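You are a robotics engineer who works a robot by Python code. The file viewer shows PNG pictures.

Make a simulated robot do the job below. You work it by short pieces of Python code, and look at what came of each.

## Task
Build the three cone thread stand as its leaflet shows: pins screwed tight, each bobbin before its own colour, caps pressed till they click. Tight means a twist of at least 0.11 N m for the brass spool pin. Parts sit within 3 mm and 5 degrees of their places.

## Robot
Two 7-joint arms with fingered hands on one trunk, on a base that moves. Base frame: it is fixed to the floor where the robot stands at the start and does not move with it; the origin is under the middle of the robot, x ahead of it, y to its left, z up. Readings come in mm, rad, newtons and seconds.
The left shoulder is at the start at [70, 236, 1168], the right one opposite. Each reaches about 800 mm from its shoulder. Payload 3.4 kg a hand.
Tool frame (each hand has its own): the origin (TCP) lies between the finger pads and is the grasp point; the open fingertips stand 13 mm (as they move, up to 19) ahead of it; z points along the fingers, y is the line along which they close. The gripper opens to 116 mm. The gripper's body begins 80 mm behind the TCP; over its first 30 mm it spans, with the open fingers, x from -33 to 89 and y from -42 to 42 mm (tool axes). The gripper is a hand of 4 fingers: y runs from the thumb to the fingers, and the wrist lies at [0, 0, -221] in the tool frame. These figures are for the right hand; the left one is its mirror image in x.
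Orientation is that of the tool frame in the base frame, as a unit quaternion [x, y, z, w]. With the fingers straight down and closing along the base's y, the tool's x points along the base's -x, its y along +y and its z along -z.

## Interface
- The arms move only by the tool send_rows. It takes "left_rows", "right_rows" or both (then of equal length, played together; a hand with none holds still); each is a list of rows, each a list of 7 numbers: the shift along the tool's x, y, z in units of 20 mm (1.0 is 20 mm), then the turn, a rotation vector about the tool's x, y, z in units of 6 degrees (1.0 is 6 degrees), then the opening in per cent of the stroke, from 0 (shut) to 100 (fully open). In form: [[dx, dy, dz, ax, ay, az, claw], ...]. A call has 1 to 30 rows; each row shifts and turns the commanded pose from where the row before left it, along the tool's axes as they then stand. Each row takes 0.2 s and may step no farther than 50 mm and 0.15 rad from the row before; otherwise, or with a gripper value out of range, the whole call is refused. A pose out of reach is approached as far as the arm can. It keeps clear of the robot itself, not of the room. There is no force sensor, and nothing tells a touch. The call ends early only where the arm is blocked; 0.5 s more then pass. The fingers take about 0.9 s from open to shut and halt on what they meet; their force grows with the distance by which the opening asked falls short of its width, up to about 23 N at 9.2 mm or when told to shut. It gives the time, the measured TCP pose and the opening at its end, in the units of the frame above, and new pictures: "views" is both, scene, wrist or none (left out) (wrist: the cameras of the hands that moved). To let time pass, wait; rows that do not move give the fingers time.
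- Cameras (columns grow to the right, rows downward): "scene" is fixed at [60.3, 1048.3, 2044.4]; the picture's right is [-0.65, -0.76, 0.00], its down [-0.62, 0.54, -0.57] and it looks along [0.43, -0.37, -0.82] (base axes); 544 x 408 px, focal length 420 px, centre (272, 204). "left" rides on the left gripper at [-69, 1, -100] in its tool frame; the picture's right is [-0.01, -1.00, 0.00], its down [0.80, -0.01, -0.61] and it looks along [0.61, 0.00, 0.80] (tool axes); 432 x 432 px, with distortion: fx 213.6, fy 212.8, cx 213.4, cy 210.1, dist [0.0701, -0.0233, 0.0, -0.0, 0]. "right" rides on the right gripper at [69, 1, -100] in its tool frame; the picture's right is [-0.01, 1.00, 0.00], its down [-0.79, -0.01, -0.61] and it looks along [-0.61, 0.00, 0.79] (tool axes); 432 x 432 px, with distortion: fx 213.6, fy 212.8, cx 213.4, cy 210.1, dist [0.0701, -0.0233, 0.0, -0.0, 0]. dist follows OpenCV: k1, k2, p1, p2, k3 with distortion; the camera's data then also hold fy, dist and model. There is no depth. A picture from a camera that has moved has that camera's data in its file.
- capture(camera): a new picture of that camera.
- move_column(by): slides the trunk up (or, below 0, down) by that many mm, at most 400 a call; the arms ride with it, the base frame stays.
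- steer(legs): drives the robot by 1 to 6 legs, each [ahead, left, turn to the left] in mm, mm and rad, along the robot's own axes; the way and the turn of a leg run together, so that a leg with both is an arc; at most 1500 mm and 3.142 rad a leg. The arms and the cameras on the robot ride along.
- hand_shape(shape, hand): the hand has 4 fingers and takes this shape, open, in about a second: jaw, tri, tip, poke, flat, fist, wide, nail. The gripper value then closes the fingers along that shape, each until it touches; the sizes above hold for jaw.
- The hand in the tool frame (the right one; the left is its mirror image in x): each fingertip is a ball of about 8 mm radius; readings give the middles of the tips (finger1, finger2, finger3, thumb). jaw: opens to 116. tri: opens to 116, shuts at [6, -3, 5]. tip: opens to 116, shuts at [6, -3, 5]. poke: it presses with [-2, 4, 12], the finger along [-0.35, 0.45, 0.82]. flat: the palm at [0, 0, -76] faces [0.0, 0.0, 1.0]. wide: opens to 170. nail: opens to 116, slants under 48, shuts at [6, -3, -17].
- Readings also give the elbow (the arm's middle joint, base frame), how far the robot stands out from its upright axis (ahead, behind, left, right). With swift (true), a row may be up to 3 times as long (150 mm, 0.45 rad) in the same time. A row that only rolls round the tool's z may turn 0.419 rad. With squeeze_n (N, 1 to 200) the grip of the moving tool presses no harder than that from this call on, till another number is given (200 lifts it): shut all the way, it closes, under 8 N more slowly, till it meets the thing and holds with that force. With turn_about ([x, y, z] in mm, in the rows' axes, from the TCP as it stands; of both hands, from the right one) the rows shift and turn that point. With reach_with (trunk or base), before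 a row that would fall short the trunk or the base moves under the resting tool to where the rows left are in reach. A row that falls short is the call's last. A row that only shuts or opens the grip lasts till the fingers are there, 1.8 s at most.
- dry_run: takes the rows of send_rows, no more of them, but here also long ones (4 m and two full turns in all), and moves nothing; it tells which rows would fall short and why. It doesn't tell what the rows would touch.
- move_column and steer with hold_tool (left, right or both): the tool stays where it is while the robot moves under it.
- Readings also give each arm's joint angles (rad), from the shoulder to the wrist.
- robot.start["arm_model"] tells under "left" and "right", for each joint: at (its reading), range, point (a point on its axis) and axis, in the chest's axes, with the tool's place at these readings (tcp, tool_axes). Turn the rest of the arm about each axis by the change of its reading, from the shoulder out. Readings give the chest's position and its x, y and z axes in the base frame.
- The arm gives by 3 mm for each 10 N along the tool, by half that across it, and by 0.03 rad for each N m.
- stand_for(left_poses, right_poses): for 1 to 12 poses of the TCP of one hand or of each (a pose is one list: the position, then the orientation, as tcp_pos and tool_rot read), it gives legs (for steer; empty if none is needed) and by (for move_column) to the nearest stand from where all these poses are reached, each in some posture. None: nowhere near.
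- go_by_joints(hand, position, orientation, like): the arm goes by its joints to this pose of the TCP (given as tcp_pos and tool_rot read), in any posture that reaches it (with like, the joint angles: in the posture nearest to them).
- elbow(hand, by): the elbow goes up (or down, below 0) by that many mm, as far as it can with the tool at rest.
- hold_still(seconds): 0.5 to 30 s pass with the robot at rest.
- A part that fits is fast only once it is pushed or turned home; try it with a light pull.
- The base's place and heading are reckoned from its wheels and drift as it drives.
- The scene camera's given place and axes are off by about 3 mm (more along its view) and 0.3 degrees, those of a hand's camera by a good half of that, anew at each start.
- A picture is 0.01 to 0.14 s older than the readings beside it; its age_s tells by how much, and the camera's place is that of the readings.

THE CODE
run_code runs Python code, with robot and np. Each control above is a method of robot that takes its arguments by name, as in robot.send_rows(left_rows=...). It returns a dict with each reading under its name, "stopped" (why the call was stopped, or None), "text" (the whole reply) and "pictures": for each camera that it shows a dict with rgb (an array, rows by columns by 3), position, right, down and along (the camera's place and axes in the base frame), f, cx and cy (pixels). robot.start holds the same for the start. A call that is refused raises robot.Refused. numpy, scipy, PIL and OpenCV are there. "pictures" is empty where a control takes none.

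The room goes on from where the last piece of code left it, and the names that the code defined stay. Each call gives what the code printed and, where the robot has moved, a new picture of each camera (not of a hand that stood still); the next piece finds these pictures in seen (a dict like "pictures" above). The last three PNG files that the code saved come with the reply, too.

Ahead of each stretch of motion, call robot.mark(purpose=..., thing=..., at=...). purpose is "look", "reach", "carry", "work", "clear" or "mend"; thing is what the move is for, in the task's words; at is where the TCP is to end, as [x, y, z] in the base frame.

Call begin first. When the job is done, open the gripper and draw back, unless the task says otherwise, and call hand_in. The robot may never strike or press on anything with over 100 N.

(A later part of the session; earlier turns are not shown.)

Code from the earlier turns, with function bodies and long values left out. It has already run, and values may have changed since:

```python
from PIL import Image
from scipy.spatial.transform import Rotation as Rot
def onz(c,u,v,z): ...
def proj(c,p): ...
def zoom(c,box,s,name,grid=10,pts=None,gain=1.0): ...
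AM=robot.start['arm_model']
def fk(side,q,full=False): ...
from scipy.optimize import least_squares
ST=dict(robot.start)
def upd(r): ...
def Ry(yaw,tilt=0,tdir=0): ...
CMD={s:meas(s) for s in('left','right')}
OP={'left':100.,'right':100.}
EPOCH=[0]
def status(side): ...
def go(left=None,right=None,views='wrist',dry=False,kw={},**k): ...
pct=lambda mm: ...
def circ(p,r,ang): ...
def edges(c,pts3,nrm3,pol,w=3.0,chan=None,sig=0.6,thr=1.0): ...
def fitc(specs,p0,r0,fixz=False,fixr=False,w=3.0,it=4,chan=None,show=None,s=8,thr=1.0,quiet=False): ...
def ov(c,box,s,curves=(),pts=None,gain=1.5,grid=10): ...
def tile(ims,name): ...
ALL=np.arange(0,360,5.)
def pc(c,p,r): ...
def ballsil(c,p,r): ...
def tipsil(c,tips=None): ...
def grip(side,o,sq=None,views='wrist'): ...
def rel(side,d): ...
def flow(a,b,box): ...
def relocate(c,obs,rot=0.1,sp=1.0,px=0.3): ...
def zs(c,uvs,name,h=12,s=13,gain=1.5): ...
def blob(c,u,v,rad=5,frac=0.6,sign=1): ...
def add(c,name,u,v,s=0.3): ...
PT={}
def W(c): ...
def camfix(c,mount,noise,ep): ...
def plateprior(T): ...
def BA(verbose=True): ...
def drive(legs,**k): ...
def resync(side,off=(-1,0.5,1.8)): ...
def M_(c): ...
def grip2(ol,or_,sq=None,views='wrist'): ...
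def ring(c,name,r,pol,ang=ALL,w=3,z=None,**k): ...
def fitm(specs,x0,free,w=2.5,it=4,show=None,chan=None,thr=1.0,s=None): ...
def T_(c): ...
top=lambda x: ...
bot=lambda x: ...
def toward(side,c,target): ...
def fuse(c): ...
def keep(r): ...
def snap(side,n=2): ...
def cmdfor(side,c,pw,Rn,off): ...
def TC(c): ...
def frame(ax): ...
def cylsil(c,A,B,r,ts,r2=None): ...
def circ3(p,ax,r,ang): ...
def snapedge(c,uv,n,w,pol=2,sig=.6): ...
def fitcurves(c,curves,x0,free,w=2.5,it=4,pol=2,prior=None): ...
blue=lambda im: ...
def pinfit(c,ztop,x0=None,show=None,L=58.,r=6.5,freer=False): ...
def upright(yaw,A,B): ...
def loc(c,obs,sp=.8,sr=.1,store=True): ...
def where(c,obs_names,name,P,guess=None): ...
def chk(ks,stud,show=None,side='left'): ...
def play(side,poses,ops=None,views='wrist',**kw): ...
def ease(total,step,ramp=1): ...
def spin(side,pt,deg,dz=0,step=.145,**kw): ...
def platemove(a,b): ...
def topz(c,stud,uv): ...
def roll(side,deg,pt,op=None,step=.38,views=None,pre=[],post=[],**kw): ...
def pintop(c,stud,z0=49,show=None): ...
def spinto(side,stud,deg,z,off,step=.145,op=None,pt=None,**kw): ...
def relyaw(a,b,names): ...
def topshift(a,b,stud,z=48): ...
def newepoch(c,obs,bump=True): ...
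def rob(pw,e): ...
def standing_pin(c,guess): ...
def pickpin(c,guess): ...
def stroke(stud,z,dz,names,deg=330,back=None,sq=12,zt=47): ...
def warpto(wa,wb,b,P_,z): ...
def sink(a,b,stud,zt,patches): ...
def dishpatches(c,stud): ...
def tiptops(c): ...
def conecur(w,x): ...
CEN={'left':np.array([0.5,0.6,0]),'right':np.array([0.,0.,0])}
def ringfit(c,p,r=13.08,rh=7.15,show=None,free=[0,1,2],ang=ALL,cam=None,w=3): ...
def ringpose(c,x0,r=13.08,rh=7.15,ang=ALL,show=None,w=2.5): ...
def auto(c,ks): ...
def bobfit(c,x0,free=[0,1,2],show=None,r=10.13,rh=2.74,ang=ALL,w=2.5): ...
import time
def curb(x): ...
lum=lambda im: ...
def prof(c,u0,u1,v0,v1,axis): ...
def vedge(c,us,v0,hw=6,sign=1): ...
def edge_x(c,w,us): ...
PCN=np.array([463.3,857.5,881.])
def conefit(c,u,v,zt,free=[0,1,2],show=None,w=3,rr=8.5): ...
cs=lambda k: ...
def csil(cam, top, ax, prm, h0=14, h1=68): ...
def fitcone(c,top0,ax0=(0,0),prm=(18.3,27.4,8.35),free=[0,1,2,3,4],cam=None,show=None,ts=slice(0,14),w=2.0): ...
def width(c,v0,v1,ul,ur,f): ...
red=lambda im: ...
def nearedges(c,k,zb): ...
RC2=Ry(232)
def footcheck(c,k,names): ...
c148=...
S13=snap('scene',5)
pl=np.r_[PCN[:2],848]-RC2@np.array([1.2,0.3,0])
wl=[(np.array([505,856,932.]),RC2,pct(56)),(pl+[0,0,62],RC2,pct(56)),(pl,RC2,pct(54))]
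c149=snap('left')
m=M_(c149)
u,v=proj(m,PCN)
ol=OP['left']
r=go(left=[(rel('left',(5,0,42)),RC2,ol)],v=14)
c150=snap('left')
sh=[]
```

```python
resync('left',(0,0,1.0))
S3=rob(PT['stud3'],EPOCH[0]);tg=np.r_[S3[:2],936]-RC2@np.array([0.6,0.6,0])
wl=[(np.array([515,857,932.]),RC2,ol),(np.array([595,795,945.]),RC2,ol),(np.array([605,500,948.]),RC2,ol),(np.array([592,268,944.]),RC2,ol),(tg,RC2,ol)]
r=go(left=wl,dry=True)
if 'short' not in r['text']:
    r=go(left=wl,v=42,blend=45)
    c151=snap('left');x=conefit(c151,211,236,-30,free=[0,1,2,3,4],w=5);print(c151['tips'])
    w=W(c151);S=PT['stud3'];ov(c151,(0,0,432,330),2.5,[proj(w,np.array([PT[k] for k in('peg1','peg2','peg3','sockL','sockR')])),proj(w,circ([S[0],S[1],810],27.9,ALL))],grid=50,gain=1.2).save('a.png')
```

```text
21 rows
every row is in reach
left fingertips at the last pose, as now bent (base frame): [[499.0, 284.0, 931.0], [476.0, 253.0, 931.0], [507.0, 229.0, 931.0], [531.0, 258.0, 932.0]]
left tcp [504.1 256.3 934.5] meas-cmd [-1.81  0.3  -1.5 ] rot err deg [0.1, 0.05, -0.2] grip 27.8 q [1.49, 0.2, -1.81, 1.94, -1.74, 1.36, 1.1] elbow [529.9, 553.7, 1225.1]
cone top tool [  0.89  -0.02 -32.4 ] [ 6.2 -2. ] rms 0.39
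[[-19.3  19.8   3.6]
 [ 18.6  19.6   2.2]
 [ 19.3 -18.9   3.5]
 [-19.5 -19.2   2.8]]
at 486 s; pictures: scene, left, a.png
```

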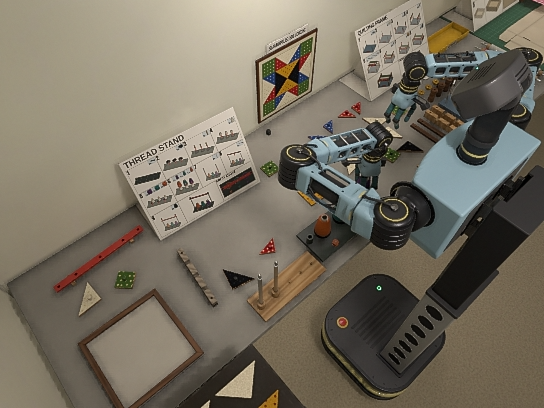

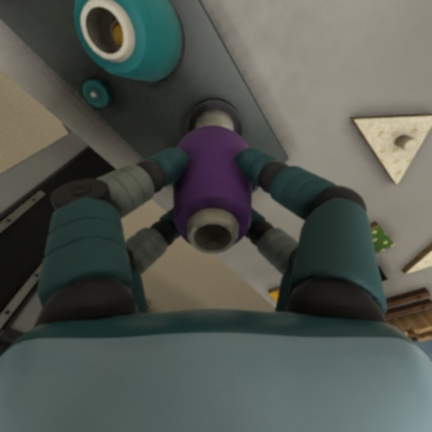

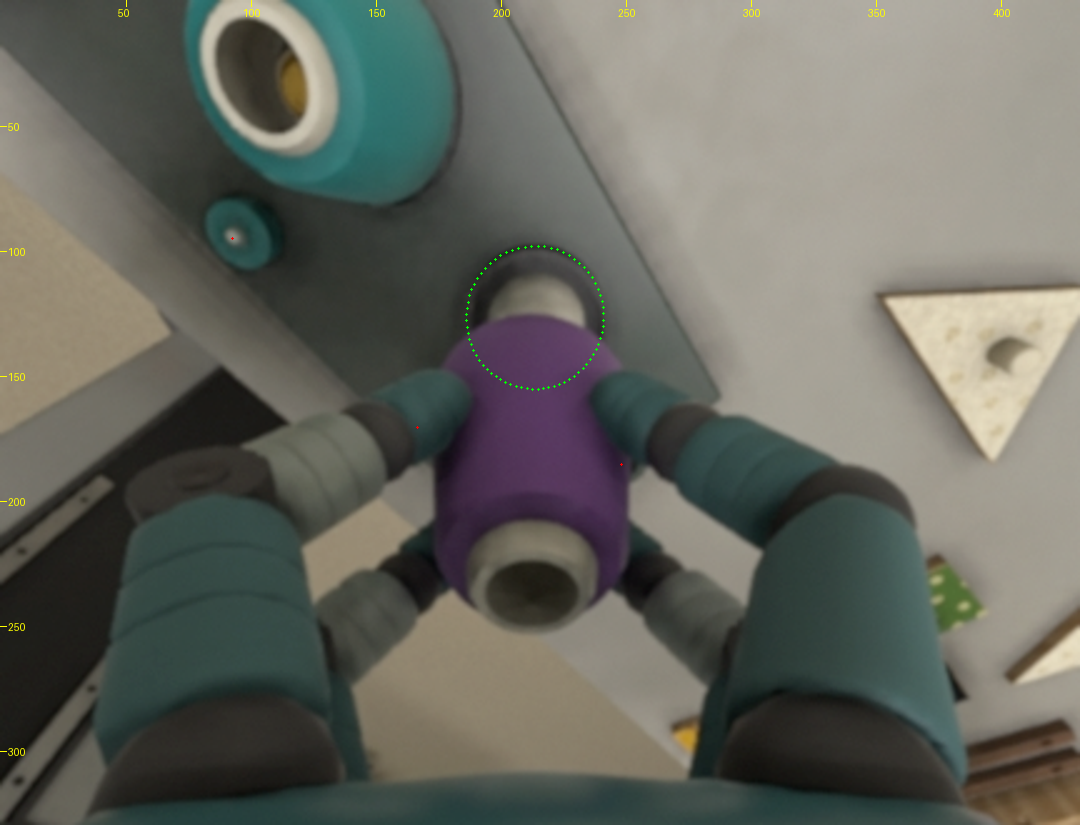

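```python
x=conefit(c151,211.5,236.5,-31,free=[0,1,2,3,4],w=2)
ob=auto(c151,['peg2']);w=loc(c151,ob,store=False)
e=np.array([np.cos(np.radians(52)),np.sin(np.radians(52)),0])
cc=w['tcp']+w['R']@np.array([0.9,0.4,40]);d=PT['stud3']-0.8*e-cc;d[2]=0;print(w['tcp'],d)
p0=CMD['left'][0].copy();dz=(906.5+x[2])-w['tcp'][2]
r=go(left=[(p0+d+[0,0,-8],RC2,ol),(p0+d+[0,0,dz],RC2,ol)],v=12,blend=5)
c152=snap('left');w,x,e=footcheck(c152,'stud3',['peg2'])
```

```text
cone top tool [  1.39   0.07 -30.97] [-0.5  0.2] rms 0.07
loc [-0.47 -0.12  0.21  0.    0.02  0.01] res {'peg2': [-0.0, 0.1]}
[504.44 256.21 934.66] [ 1.92 -0.24  0.  ]
left tcp [505.2 256.6 874.8] meas-cmd [-2.63  0.84 -2.07] rot err deg [0.1, 0.05, -0.2] grip 26.8 q [1.42, 0.17, -1.92, 1.85, -1.84, 1.26, 1.09] elbow [528.3, 544.3, 1200.4]
cone top tool [  1.1    0.12 -26.93] [0.2 0. ] rms 0.08
loc [ 0.   -0.33 -0.08 -0.01 -0.    0.01] res {'peg2': [0.0, 0.0]}
top [505.73 255.53 901.87] foot [ -0.51  -0.66 818.87] tcp [506.47 256.38 874.94]
111:45 112:44 113:42 114:39 115:34 116:25 117:17 118:16 119:18 120:21 121:22 122:22 123:23 124:32 125:41 126:44 127:44 128:44 129:43 130:42
r@810 [(113, 29.9), (114, 29.2), (115, 28.6), (116, 27.9), (117, 27.2)] r@bulge [(119, 31.2), (120, 30.6), (121, 30.0), (122, 29.4), (123, 28.8), (124, 28.2), (125, 27.6), (126, 27.0), (127, 26.3), (128, 25.7)]
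at 488 s; pictures: scene, left, a.png
```

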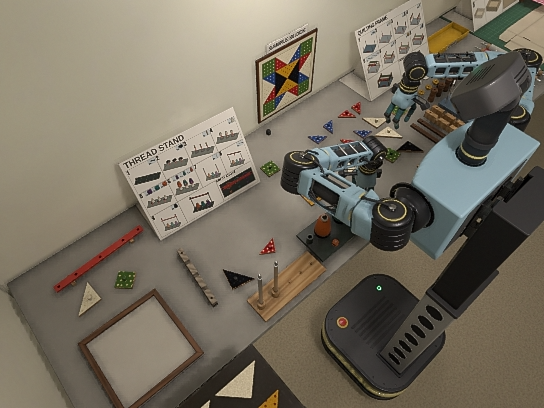

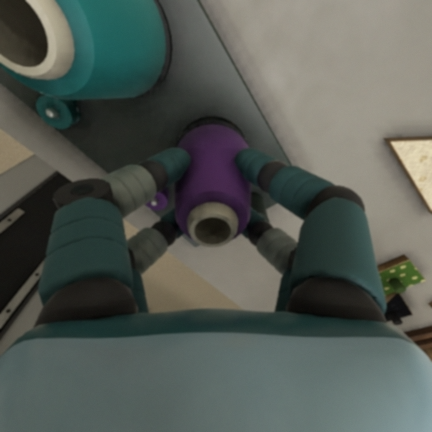

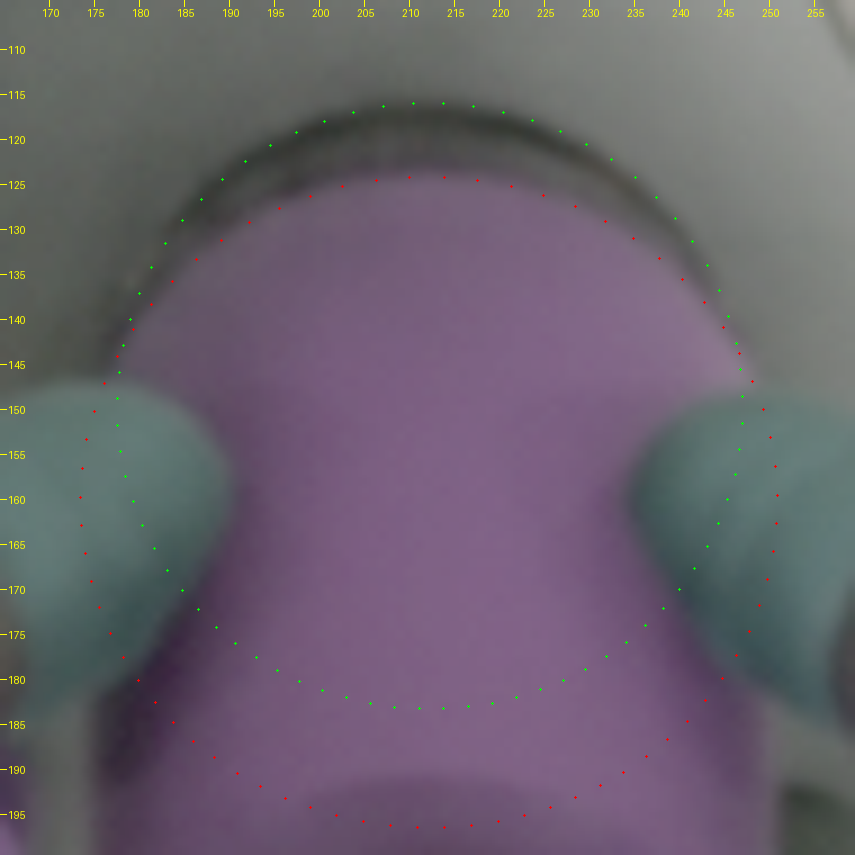

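```python
r=go(left=[(rel('left',-0.3*e+[0,0,-5]),RC2,ol)],v=3)
c153=snap('left');w,x,e=footcheck(c153,'stud3',['peg2'])
```

```text
left tcp [505.9 256.9 871.6] meas-cmd [-1.75  1.38 -0.27] rot err deg [0.1, 0.05, -0.2] grip 26.9 q [1.41, 0.16, -1.93, 1.84, -1.84, 1.25, 1.09] elbow [530.3, 541.7, 1196.7]
cone top tool [  1.26   0.05 -27.03] [-0.1 -0.1] rms 0.08
loc [ 0.26 -1.4  -0.53 -0.03 -0.01  0.02] res {'peg2': [0.1, 0.0]}
top [506.55 254.57 898.35] foot [  0.8   -1.52 815.35] tcp [507.36 255.58 871.32]
113:43 114:41 115:39 116:36 117:28 118:19 119:17 120:19 121:21 122:22 123:26 124:34 125:40 126:41 127:41 128:41 129:41 130:41 131:41 132:41
r@810 [(115, 29.4), (116, 28.7), (117, 28.1), (118, 27.4), (119, 26.7)] r@bulge [(121, 30.0), (122, 29.4), (123, 28.8), (124, 28.1), (125, 27.5), (126, 26.9), (127, 26.3), (128, 25.7), (129, 25.0), (130, 24.4)]
at 490 s; pictures: scene, left, a.png
```

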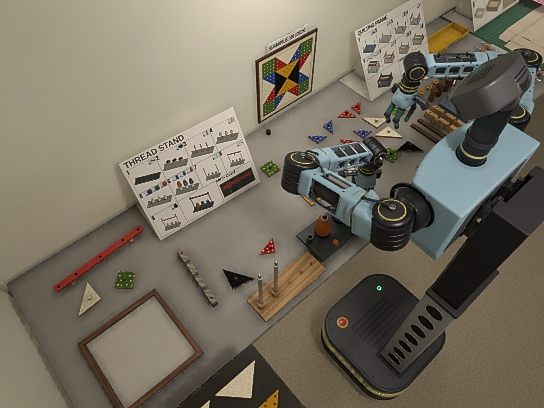

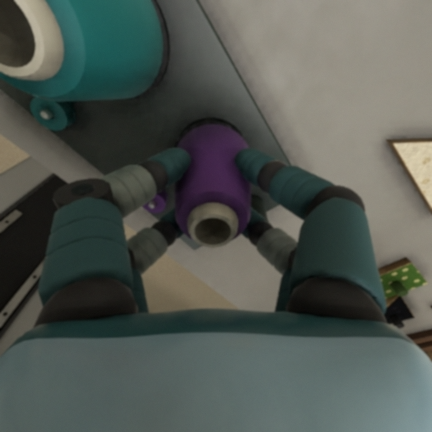

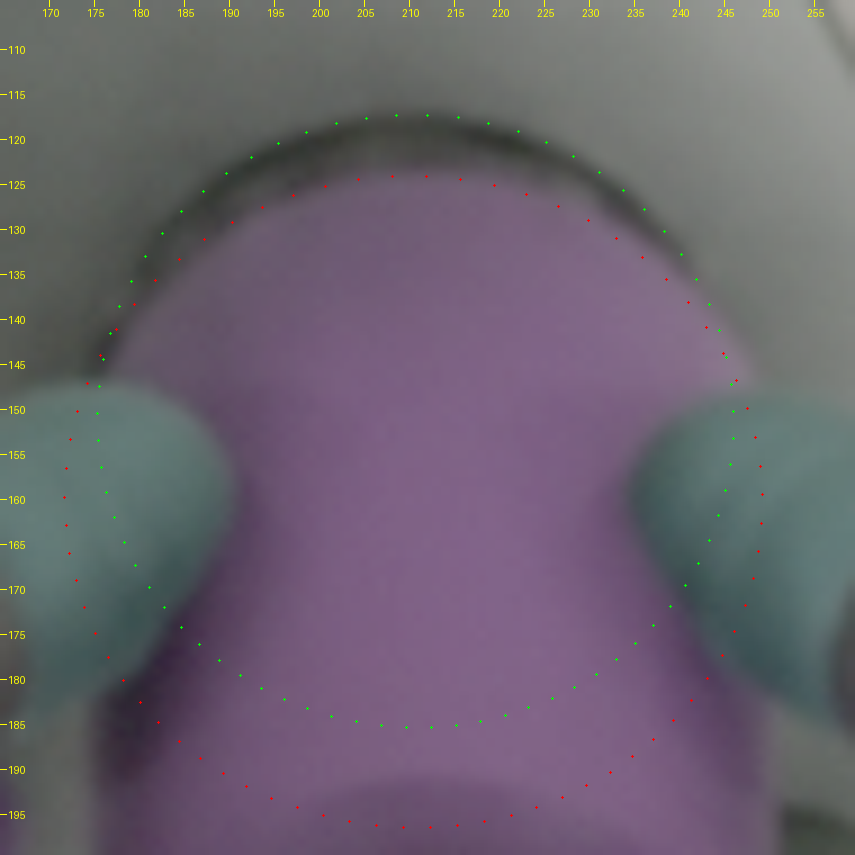

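```python
robot.mark(purpose='clear',thing='purple cone',at=[506,256,935])
grip('left',pct(48),views=None)
r=go(left=[(rel('left',(0,0,64)),RC2,pct(50))],v=25)
c154=snap('left');ob=auto(c154,['peg2']);w=loc(c154,ob,store=False)
u,v=proj(w,[506,256,898]);sh=[];x=conefit(c154,u,v,w['tcp'][2]-898,free=[0,1,2,3,4],show=sh,w=3,rr=8.2);tile(sh,'a.png')
print(w['tcp'],w['tcp']+w['R']@x[:3],PT['stud3'])
print(robot.start['arm_model']['left'])
```

```text
left tcp [506.  256.8 871.5] meas-cmd [-1.65  1.28 -0.37] rot err deg [0.1, 0.05, -0.2] grip 47.8 q [1.41, 0.16, -1.93, 1.84, -1.84, 1.25, 1.09] elbow [530.3, 541.7, 1196.7]
left tcp [505.2 256.6 935.3] meas-cmd [-2.45  1.08 -0.57] rot err deg [0.05, -0.1, -0.2] grip 49.5 q [1.51, 0.2, -1.82, 1.94, -1.73, 1.35, 1.1] elbow [533.5, 553.5, 1227.4]
loc [ 0.41 -0.3  -0.25 -0.01 -0.02 -0.  ] res {'peg2': [0.1, -0.0]}
cone top tool [ 0.4  -0.32 35.44] [-0.8 -0.1] rms 0.06
[506.75 256.23 934.61] [506.81 255.74 899.16] [505.92 256.18 828.4 ]
{'at': [2.06612, 1.38789, -1.53222, 1.97292, -1.2624, 2.01167, -0.9149], 'range': [[-1.15192, 2.96706], [-0.40143, 2.56563], [-2.56563, 2.56563], [0.03491, 2.51327], [-2.86234, 2.86234], [-2.00713, 2.00713], [-3.00197, 3.00197]], 'point': [[67.4, 167.4, 0.5], [67.4, 234.3, 0.6], [80.5, 315.0, 7.8], [135.4, 498.0, 39.2], [218.5, 468.2, 88.7], [366.1, 354.1, 177.0], [366.3, 354.2, 122.0]], 'axis': [[0.0, -1.0, -0.0015], [-0.4772, -0.0014, 0.8788], [-0.1598, -0.9832, -0.0883], [0.5102, -0.0057, -0.86], [-0.7152, 0.5526, -0.4279], [0.6101, 0.7923, 0.0037], [-0.0034, -0.0021, 1.0]], 'slides': [False, False, False, False, False, False, False], 'tcp': [366.9, 354.6, -44.4], 'tool_axes': [[-1.0, 0.0003, -0.0034], [0.0003, 1.0, 0.0021], [0.0034, 0.0021, -1.0]]}
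at 492 s; pictures: scene, left, a.png
```

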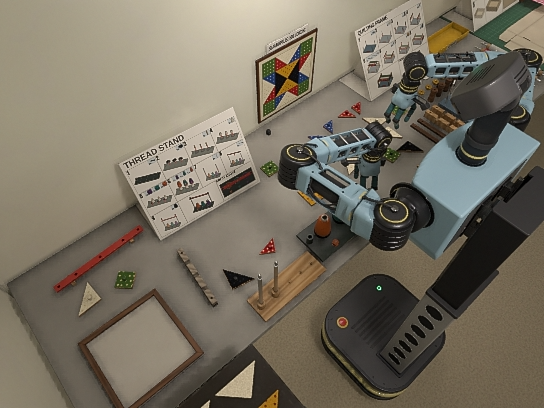

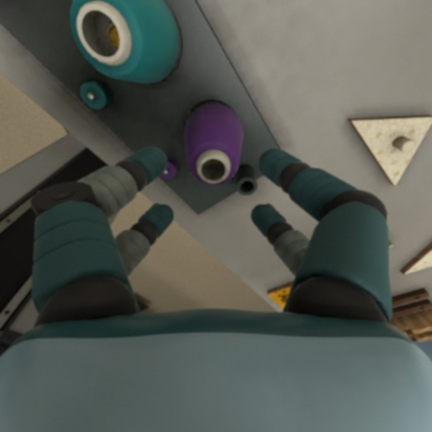

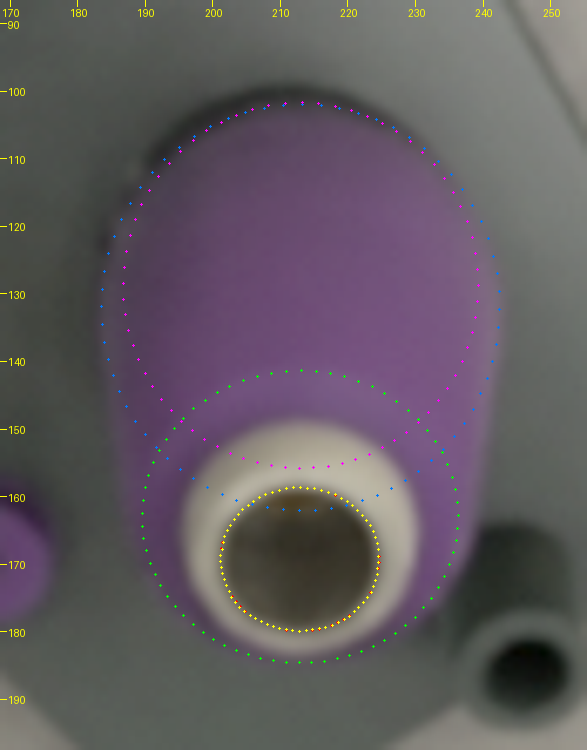

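```python
S14=snap('scene',8);Sw=W(S14)
zoom(S14,(245,250,300,325),13,'a.png',grid=5,gain=1.3)
ims=[]
for c,box in((c148,(140,215,200,318)),(c149,(235,225,305,318)),(c150,(225,200,300,318))):
    m=M_(c);cur=[]
    for M0 in([440.5,702],[439,759.5]):
        A=np.r_[M0,835.];cur+=[np.vstack(cylsil(m,A,A+[0,0,150],6.,np.linspace(0,1,40))),proj(m,circ(A,10,ALL))]
    ims.append(ov(c,box,7,cur,gain=1.6))
tile(ims,'b.png')
# scene camera against plate features
for k in('sockL','peg1'): print(k,proj(Sw,PT[k]))
```

```text
sockL [310.42 235.14]
peg1 [336.18 239.78]
at 492 s; pictures: a.png, b.png
```

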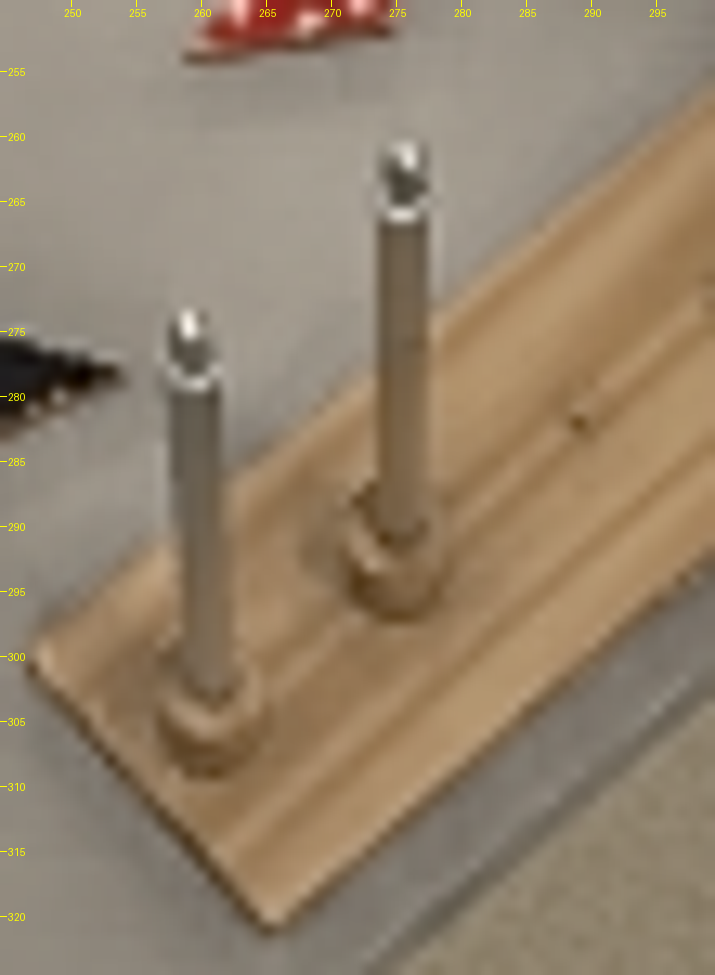

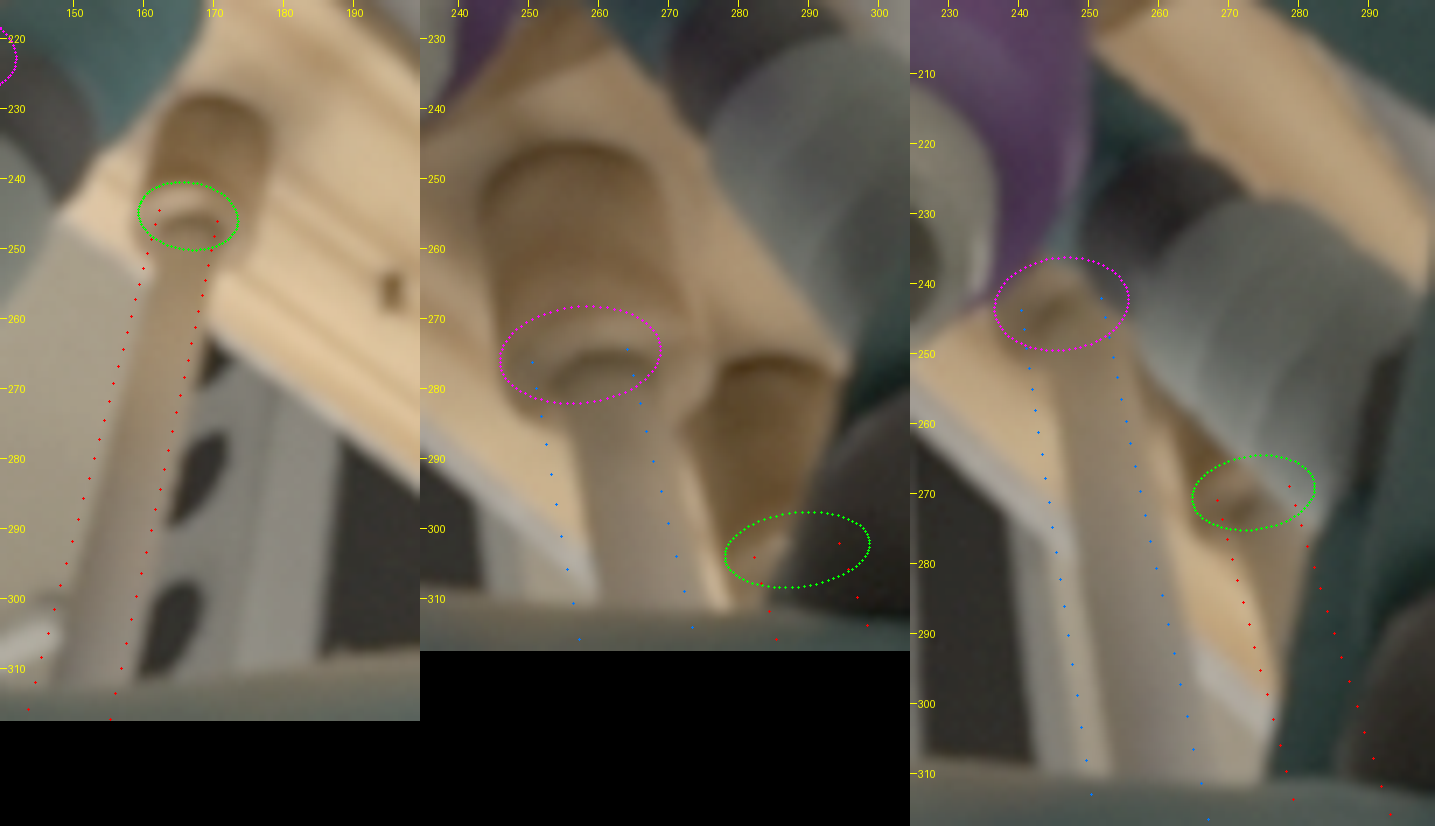

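```python
def Rh(psi,pitch=0):
    a=np.radians(psi);R=np.array([[0,0,-1],[-np.sin(a),np.cos(a),0],[np.cos(a),np.sin(a),0]]).T
    return R@Rot.from_euler('y',pitch,degrees=True).as_matrix()
rg=np.array(AM['left']['range'])
def sols(side,p,R,chest,n=14):
    rg=np.array(AM[side]['range']);out=[];rs=np.random.RandomState(0)
    q0=np.array(ST[side+'_joint angles'])
    for q3 in np.linspace(-2.4,0.4,8):
        def f(q):
            T,A=fk(side,q);return np.r_[T-(p-chest),200*Rot.from_matrix(A@R.T).as_rotvec(),30*(q[2]-q3)]
        best=None
        for qi in(q0,np.array([.3,.3,q3,1.5,0,0,0]),np.array([.3,.3,q3,1.5,-1.5,1,0])):
            r=least_squares(f,np.clip(qi,rg[:,0]+.01,rg[:,1]-.01),bounds=(rg[:,0],rg[:,1]),max_nfev=60)
            if best is None or r.cost<best.cost-.5: best=r
        if best.cost<2: out.append((np.round(best.x,2),np.round(fk(side,best.x,True)[2][3]+chest)))
    return out
T=[('mA',[441,700,922],10),('mB',[441,758,922],10),('sL',[508,491.5,922],-10),('sR',[505,196,922],0)]
for chest in([192.7,287,1246],[70,287,1246]):
    print('chest',chest)
    for nm,p,psi in T:
        print(nm);[print('  ',q,e) for q,e in sols('left',np.array(p,float),Rh(psi),np.array(chest,float))]
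r=robot.stand_for(left_poses=[[*map(float,p),*map(float,Rot.from_matrix(Rh(psi)).as_quat())] for nm,p,psi in T]);print(r['text'])
```

```text
chest [192.7, 287, 1246]
mA
   [ 0.67  1.45 -2.4   2.02  1.72  1.83  1.06] [ 276.  791. 1193.]
   [ 0.3   1.48 -2.    2.02  1.69  1.79  1.06] [ 264.  791. 1195.]
   [-0.09  1.49 -1.6   2.02  1.67  1.76  1.05] [ 255.  792. 1196.]
   [-0.47  1.48 -1.2   2.02  1.64  1.73  1.05] [ 246.  791. 1197.]
   [-0.85  1.46 -0.8   2.02  1.61  1.69  1.05] [ 235.  791. 1198.]
   [-1.15  1.39 -0.46  2.02  1.56  1.62  1.05] [ 215.  788. 1199.]
   [-1.15  0.    0.46  2.02 -0.03  0.67  2.01] [  21.  535. 1111.]
mB
   [ 0.71  1.56 -2.4   1.9   1.71  1.75  1.25] [ 259.  795. 1215.]
   [ 0.31  1.56 -2.    1.9   1.7   1.74  1.25] [ 258.  795. 1215.]
   [-0.09  1.56 -1.6   1.9   1.7   1.74  1.25] [ 257.  795. 1216.]
   [-0.48  1.56 -1.2   1.9   1.7   1.73  1.25] [ 255.  795. 1216.]
   [-0.88  1.56 -0.8   1.9   1.69  1.73  1.25] [ 254.  795. 1216.]
sL
   [ 0.83  1.03 -2.4   2.15  1.76  1.7   0.64] [ 363.  745. 1125.]
   [ 0.48  1.15 -2.    2.15  1.64  1.52  0.62] [ 313.  760. 1121.]
   [ 0.12  1.18 -1.6   2.15  1.55  1.39  0.61] [ 275.  764. 1117.]
   [-0.25  1.16 -1.2   2.15  1.46  1.25  0.62] [ 237.  761. 1114.]
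   [-0.6   1.05 -0.8   2.15  1.34  1.08  0.65] [ 190.  749. 1109.]
   [-0.91  0.77 -0.4   2.15  1.05  0.79  0.79] [ 115.  704. 1101.]
   [-1.07  0.06 -0.    2.15 -0.25  0.5   1.82] [  35.  538. 1089.]
sR
   [ 0.51 -0.08 -2.    1.51  2.15  1.95  0.21] [ 381.  473. 1005.]
   [ 0.1   0.01 -1.6   1.51  1.67  1.59  0.08] [287. 496. 974.]
   [-0.31 -0.06 -1.2   1.51  1.22  1.22  0.12] [189. 479. 984.]
   [-0.72 -0.32 -0.8   1.51  0.54  0.88  0.44] [ 110.  416. 1042.]
chest [70, 287, 1246]
mA
   [ 1.03  1.41 -2.4   1.99  1.93  1.54  1.03] [ 181.  788. 1196.]
   [ 0.66  1.45 -2.    1.99  1.89  1.48  1.01] [ 165.  790. 1192.]
   [ 0.28  1.46 -1.6   1.99  1.86  1.44  1.  ] [ 153.  790. 1190.]
   [-0.09  1.45 -1.2   1.99  1.83  1.41  0.99] [ 142.  790. 1187.]
   [-0.46  1.42 -0.8   1.99  1.79  1.35  0.98] [ 127.  789. 1182.]
   [-0.8   1.31 -0.4   1.99  1.71  1.24  0.96] [  98.  783. 1172.]
   [-0.99  0.91  0.    1.99  1.42  0.87  0.96] [  13.  737. 1130.]
   [-0.8   0.09  0.4   1.99 -0.14  0.35  2.05] [ -39.  558. 1039.]
mB
   [ 1.06  1.51 -2.4   1.87  1.86  1.43  1.2 ] [ 159.  793. 1211.]
   [ 0.67  1.52 -2.    1.87  1.84  1.41  1.19] [ 152.  793. 1209.]
   [ 0.28  1.53 -1.6   1.87  1.83  1.39  1.19] [ 148.  793. 1208.]
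   [-0.11  1.53 -1.2   1.87  1.81  1.38  1.18] [ 144.  793. 1207.]
   [-0.49  1.51 -0.8   1.87  1.8   1.36  1.18] [ 138.  793. 1205.]
   [-0.86  1.47 -0.4   1.87  1.76  1.31  1.17] [ 125.  792. 1201.]
   [-1.09  1.2   0.    1.87  1.56  1.07  1.14] [  64.  777. 1176.]
   [-0.86  0.39  0.4   1.87 -2.75 -0.41 -1.38] [ -33.  635. 1063.]
sL
   [ 1.14  0.93 -2.4   2.01  2.06  1.51  0.78] [ 293.  728. 1153.]
   [ 0.81  1.06 -2.    2.01  1.92  1.32  0.7 ] [ 243.  747. 1131.]
   [ 0.46  1.1  -1.6   2.01  1.82  1.18  0.65] [ 204.  752. 1112.]
   [ 0.11  1.07 -1.2   2.01  1.73  1.03  0.62] [ 166.  749. 1094.]
   [-0.22  0.95 -0.8   2.01  1.6   0.84  0.6 ] [ 119.  733. 1072.]
   [-0.51  0.66 -0.4   2.01  1.31  0.52  0.65] [  53.  681. 1039.]
   [-0.64  0.05 -0.    2.01 -0.63  0.25  2.22] [  -2.  535. 1010.]
sR
   [ 0.81 -0.1  -2.    1.38  2.48  1.78  0.39] [ 324.  469. 1052.]
   [ 0.45 -0.01 -1.6   1.38  2.02  1.52  0.18] [ 255.  489. 1000.]
   [ 0.09 -0.08 -1.2   1.38  1.59  1.2   0.1 ] [172. 474. 978.]
   [-0.26 -0.3  -0.8   1.38  1.04  0.84  0.21] [ 92. 422. 994.]
legs: []
by: 0.0
at 492 s; pictures: scene
```

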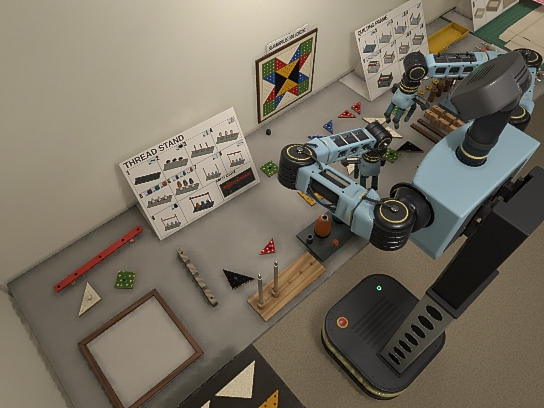

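```python
def ikq(side,p,R,chest,qi,q3=None):
    rg=np.array(AM[side]['range'])
    def f(q):
        T,A=fk(side,q);return np.r_[T-(p-chest),200*Rot.from_matrix(A@R.T).as_rotvec(),(10*(q[2]-q3) if q3 is not None else 0),.2*(q-qi)]
    r=least_squares(f,np.clip(qi,rg[:,0]+.01,rg[:,1]-.01),bounds=(rg[:,0],rg[:,1]));return r.x,np.linalg.norm(r.fun[:6])
ch=np.array([50,288,1246.]);q0=np.array(ST['left_joint angles'])
qf=np.array([.5,1.4,-1.9,2.0,-1.3,-1.5,-2.1])
for nm,p,psi in [('pre',[372,688,925],10)]+T+[('sR up',[505,196,960],0),('sR-15',[505,196,922],-12)]:
    for q3 in(-2.0,-1.6):
        q,e_=ikq('left',np.array(p,float),Rh(psi),ch,qf,q3);print(nm,np.round(q,2),round(e_,1),np.round(fk('left',q,True)[2][3]+ch))
q1,_=ikq('left',np.array([372,688,925.]),Rh(10),ch,qf,-1.9)
for s in np.linspace(0,1,11):
    Tq,A,pts=fk('left',q0+(q1-q0)*s,True);print(round(s,1),np.round(Tq+ch),'z',np.round(A[:,2],2),'cam',np.round(Tq+ch+A@[-80,0,-100]),'elb',np.round(pts[3]+ch))
```

```text
pre [ 0.52  1.47 -2.    2.06 -1.34 -1.61 -2.15] 0.0 [ 134.  792. 1194.]
pre [ 0.14  1.48 -1.6   2.06 -1.36 -1.58 -2.16] 0.0 [ 124.  792. 1193.]
mA [ 0.71  1.42 -2.    1.97 -1.22 -1.44 -2.14] 0.0 [ 152.  789. 1189.]
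mA [ 0.34  1.44 -1.6   1.97 -1.25 -1.4  -2.15] 0.0 [ 138.  790. 1185.]
mB [ 0.72  1.5  -2.    1.85 -1.27 -1.36 -1.96] 0.0 [ 138.  793. 1205.]
mB [ 0.34  1.51 -1.6   1.85 -1.29 -1.34 -1.97] 0.0 [ 132.  794. 1203.]
sL [ 0.86  1.03 -2.    1.97 -1.18 -1.29 -2.43] 0.0 [ 233.  744. 1131.]
sL [ 0.51  1.07 -1.6   1.97 -1.28 -1.14 -2.48] 0.0 [ 193.  749. 1111.]
sR [ 0.84 -0.11 -2.    1.33 -0.62 -1.74 -2.73] 0.0 [ 311.  467. 1059.]
sR [ 0.5  -0.03 -1.6   1.33 -1.08 -1.5  -2.94] 0.0 [ 247.  486. 1007.]
sR up [ 0.95 -0.09 -2.    1.48 -0.54 -1.81 -2.78] 0.0 [ 330.  472. 1080.]
sR up [ 0.63 -0.   -1.68  1.48 -0.93 -1.61 -3.  ] 0.1 [ 277.  494. 1025.]
sR-15 [ 0.87  0.06 -2.    1.5  -0.75 -1.55 -2.73] 0.0 [ 319.  512. 1060.]
sR-15 [ 0.51  0.14 -1.6   1.5  -1.11 -1.29 -2.93] 0.0 [ 251.  532. 1007.]
0.0 [362. 255. 931.] z [ 0.  0. -1.] cam [ 411.  318. 1031.] elb [ 390.  550. 1223.]
0.1 [341. 229. 909.] z [-0.16 -0.27 -0.95] cam [415. 306. 980.] elb [ 380.  584. 1194.]
0.2 [335. 208. 903.] z [-0.22 -0.53 -0.82] cam [419. 294. 946.] elb [ 363.  618. 1169.]
0.3 [345. 199. 904.] z [-0.16 -0.75 -0.64] cam [428. 295. 928.] elb [ 340.  650. 1148.]
0.4 [371. 211. 906.] z [ 0.01 -0.88 -0.47] cam [441. 317. 922.] elb [ 312.  680. 1133.]
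0.5 [403. 247. 904.] z [ 0.25 -0.91 -0.34] cam [452. 364. 922.] elb [ 281.  707. 1125.]
0.6 [432. 308. 896.] z [ 0.51 -0.82 -0.25] cam [449. 431. 926.] elb [ 248.  731. 1124.]
0.7 [448. 391. 888.] z [ 0.74 -0.64 -0.2 ] cam [426. 507. 936.] elb [ 214.  752. 1131.]
0.8 [444. 489. 885.] z [ 0.91 -0.38 -0.16] cam [384. 579. 953.] elb [ 183.  770. 1145.]
0.9 [418. 591. 895.] z [ 0.99 -0.09 -0.1 ] cam [329. 634. 977.] elb [ 155.  783. 1167.]
1.0 [372. 688. 925.] z [ 0.98  0.17 -0.  ] cam [ 274.  671. 1005.] elb [ 132.  792. 1194.]
at 492 s; pictures: none, as the robot has not moved
```

```python
resync('right',(0,0,0))
wr=[(np.array([712,-120,985.]),Ry(96),pct(36))]
r=go(right=wr,dry=True)
if 'short' not in r['text']:
    robot.mark(purpose='look',thing='second cap',at=[712,-120,985])
    r=go(right=wr,v=40)
    r155=snap('right',4);m=M_(r155);u,v=proj(m,[703,-482,806]);print(u,v)
    Image.fromarray(r155['rgb']).resize((1080,1080),Image.BICUBIC).save('a.png');ov(r155,(150,235,280,325),9,gain=1.8).save('b.png')
```

```text
13 rows
every row is in reach
right fingertips at the last pose, as now bent (base frame): [[736.0, -97.0, 980.0], [740.0, -135.0, 980.0], [688.0, -140.0, 980.0], [684.0, -103.0, 980.0]]
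right tcp [ 712.3 -118.6  984.1] meas-cmd [ 0.3  1.4 -0.9] rot err deg [0.08, 0.09, 0.0] grip 35.5 q [1.44, 1.08, -1.53, 1.36, 1.53, -1.48, 0.18] elbow [413.0, -175.1, 1233.7]
193.38576738625454 287.46325853836436
at 495 s; pictures: scene, right, a.png, b.png
```

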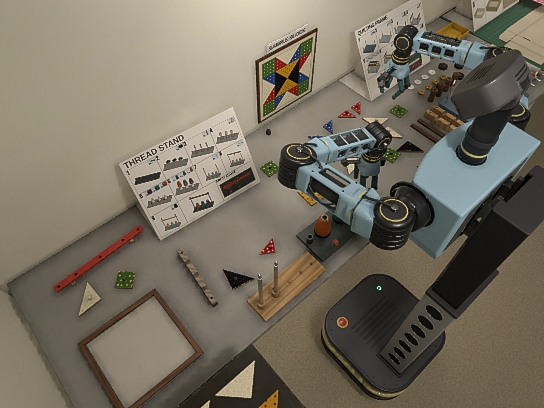

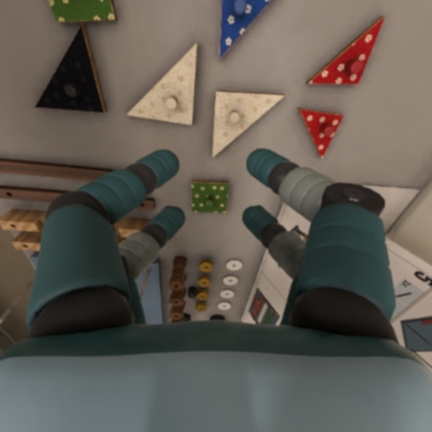

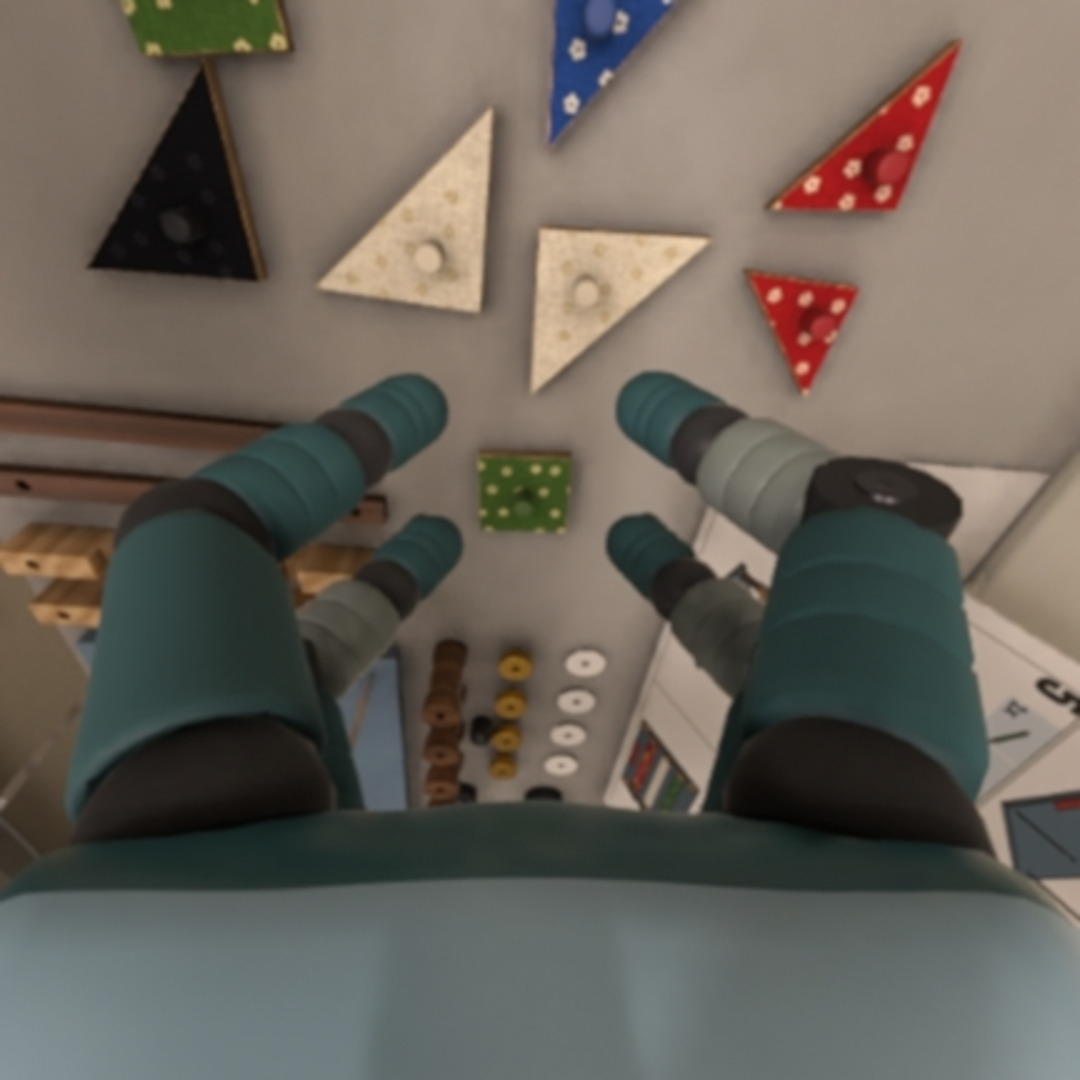

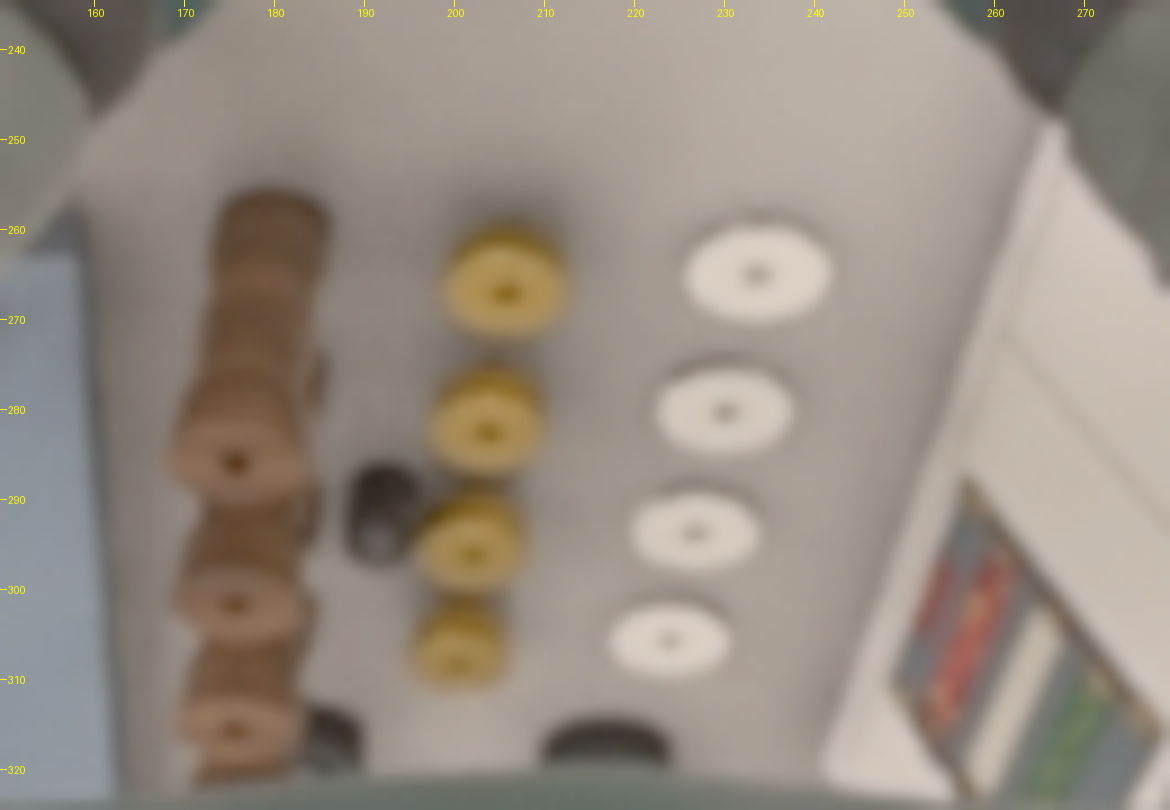

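```python
m=M_(r155);CAP2=onz(m,192.2,291.5,807);print(CAP2)
for nm,(u,v,z) in dict(n1=(205.8,267,810),n2=(203.7,282.5,810),n3=(202,296,810),n4=(200.3,308,810),p1=(180,260.5,798)).items(): print(nm,onz(m,u,v,z))
q1,_=ikq('left',np.array([356,685,990.]),Rh(10),ch,qf,-1.9);print(q1)
for s in np.linspace(0,1,11):
    Tq,A,pts=fk('left',q0+(q1-q0)*s,True);print(round(s,1),np.round(Tq+ch),'z',np.round(A[:,2],2),'cam',np.round(Tq+ch+A@[-80,0,-100]),'elb',np.round(pts[3]+ch))
robot.mark(purpose='reach',thing='mast',at=[441,700,922])
r=drive([[-140,0,0]])
```

```text
[ 701.01 -496.27  807.  ]
n1 [ 724.84 -403.29  810.  ]
n2 [ 724.27 -455.58  810.  ]
n3 [ 723.99 -507.31  810.  ]
n4 [ 723.26 -559.16  810.  ]
p1 [ 671.98 -402.84  798.  ]
[ 0.43  1.71 -1.9   2.31 -1.41 -1.56 -2.19]
0.0 [362. 255. 931.] z [ 0.  0. -1.] cam [ 411.  318. 1031.] elb [ 390.  550. 1223.]
0.1 [339. 235. 910.] z [-0.16 -0.27 -0.95] cam [413. 311. 981.] elb [ 379.  591. 1195.]
0.2 [328. 219. 906.] z [-0.22 -0.53 -0.82] cam [413. 305. 949.] elb [ 359.  630. 1170.]
0.3 [334. 216. 911.] z [-0.17 -0.75 -0.64] cam [417. 310. 935.] elb [ 331.  667. 1152.]
0.4 [354. 230. 918.] z [-0.   -0.88 -0.47] cam [426. 334. 935.] elb [ 298.  700. 1141.]
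0.5 [381. 266. 923.] z [ 0.24 -0.91 -0.33] cam [432. 382. 942.] elb [ 262.  730. 1138.]
0.6 [407. 325. 925.] z [ 0.5  -0.83 -0.24] cam [426. 448. 955.] elb [ 224.  755. 1145.]
0.7 [422. 405. 926.] z [ 0.74 -0.65 -0.19] cam [401. 522. 974.] elb [ 187.  774. 1160.]
0.8 [419. 498. 933.] z [ 0.91 -0.39 -0.15] cam [ 359.  589. 1001.] elb [ 153.  788. 1185.]
0.9 [397. 595. 953.] z [ 0.99 -0.1  -0.1 ] cam [ 308.  638. 1034.] elb [ 125.  796. 1216.]
1.0 [356. 685. 990.] z [0.98 0.17 0.  ] cam [ 258.  668. 1070.] elb [ 104.  797. 1253.]
base [ 50.5 292.6   0. ] stopped None
left tcp [365.  255.6 935.5] meas-cmd [-0.6  -7.1  -0.37] rot err deg [0.15, -0.05, -0.59] grip 49.5 q [1.5, 0.2, -1.82, 1.94, -1.73, 1.35, 1.1] elbow [390.4, 551.4, 1228.4]
right tcp [ 569.3 -120.9  986.4] meas-cmd [-2.53 -9.1   1.4 ] rot err deg [0.01, -0.16, -0.37] grip 35.5 q [1.44, 1.09, -1.53, 1.37, 1.52, -1.48, 0.18] elbow [267.7, -176.2, 1232.9]
at 497 s; pictures: scene, right, left
```

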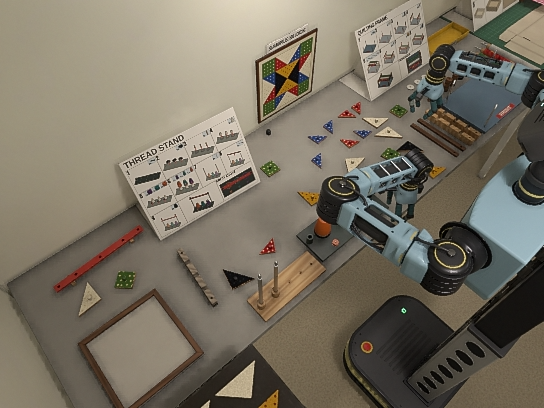

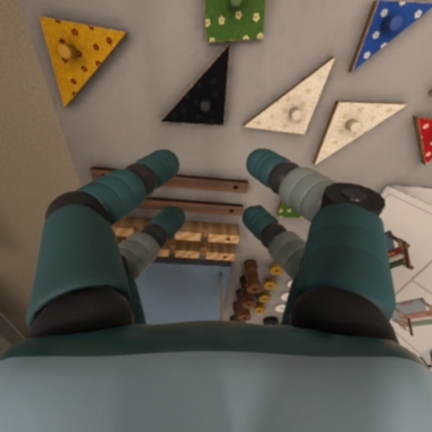

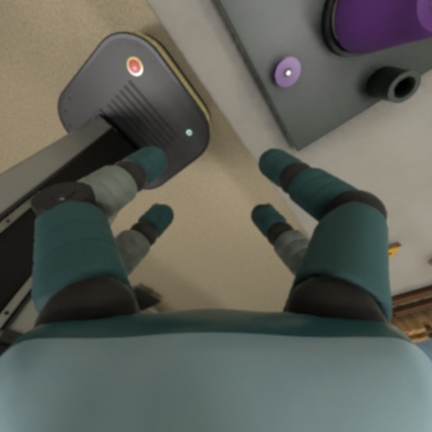

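```python
for s in('left','right'): resync(s,(0,0,0))
c156=snap('left');w=W(c156);print(proj(w,PT['peg3']),proj(w,PT['sockR']))
ob={'peg3':(*blob(c156,288,73,6,.6),.3)}
x=fitc([(w,ALL,1)],onz(w,404.5,88,841.2),6.8,fixz=True,w=4);ob['sockR']=(*proj(w,x[:3]),.4)
newepoch(c156,ob,bump=False)
RA=Rh(10);pt=np.array([356,685,990.])
r=upd(robot.go_by_joints(hand='left',position=[float(a) for a in pt],orientation=[float(a) for a in Rot.from_matrix(RA).as_quat()],like=[float(a) for a in q1]))
print(r['stopped'],r['t']);CMD['left']=(pt,RA);status('left');c157=snap('left',3)
Image.fromarray(c157['rgb']).resize((1080,1080),Image.BICUBIC).save('a.png')
```

```text
[287.23  73.62] [402.85  87.93]
circle [506.1, 196.4, 841.2, 6.97] rms px 0.22 n 72
epoch 8 [-0.15  0.04  0.15]
loc [ 0.01 -0.01 -0.07  0.    0.    0.  ] res {'peg3': [0.0, 0.0], 'sockR': [-0.0, -0.0]}
None 500.5
left tcp [356.3 684.9 990.4] meas-cmd [ 0.3 -0.1  0.4] rot err deg [-0.02, 0.24, -0.1] grip 50.2 q [0.4, 1.69, -1.89, 2.3, -1.41, -1.59, -2.2] elbow [111.1, 800.3, 1252.9]
at 500 s; pictures: scene, left, a.png
```

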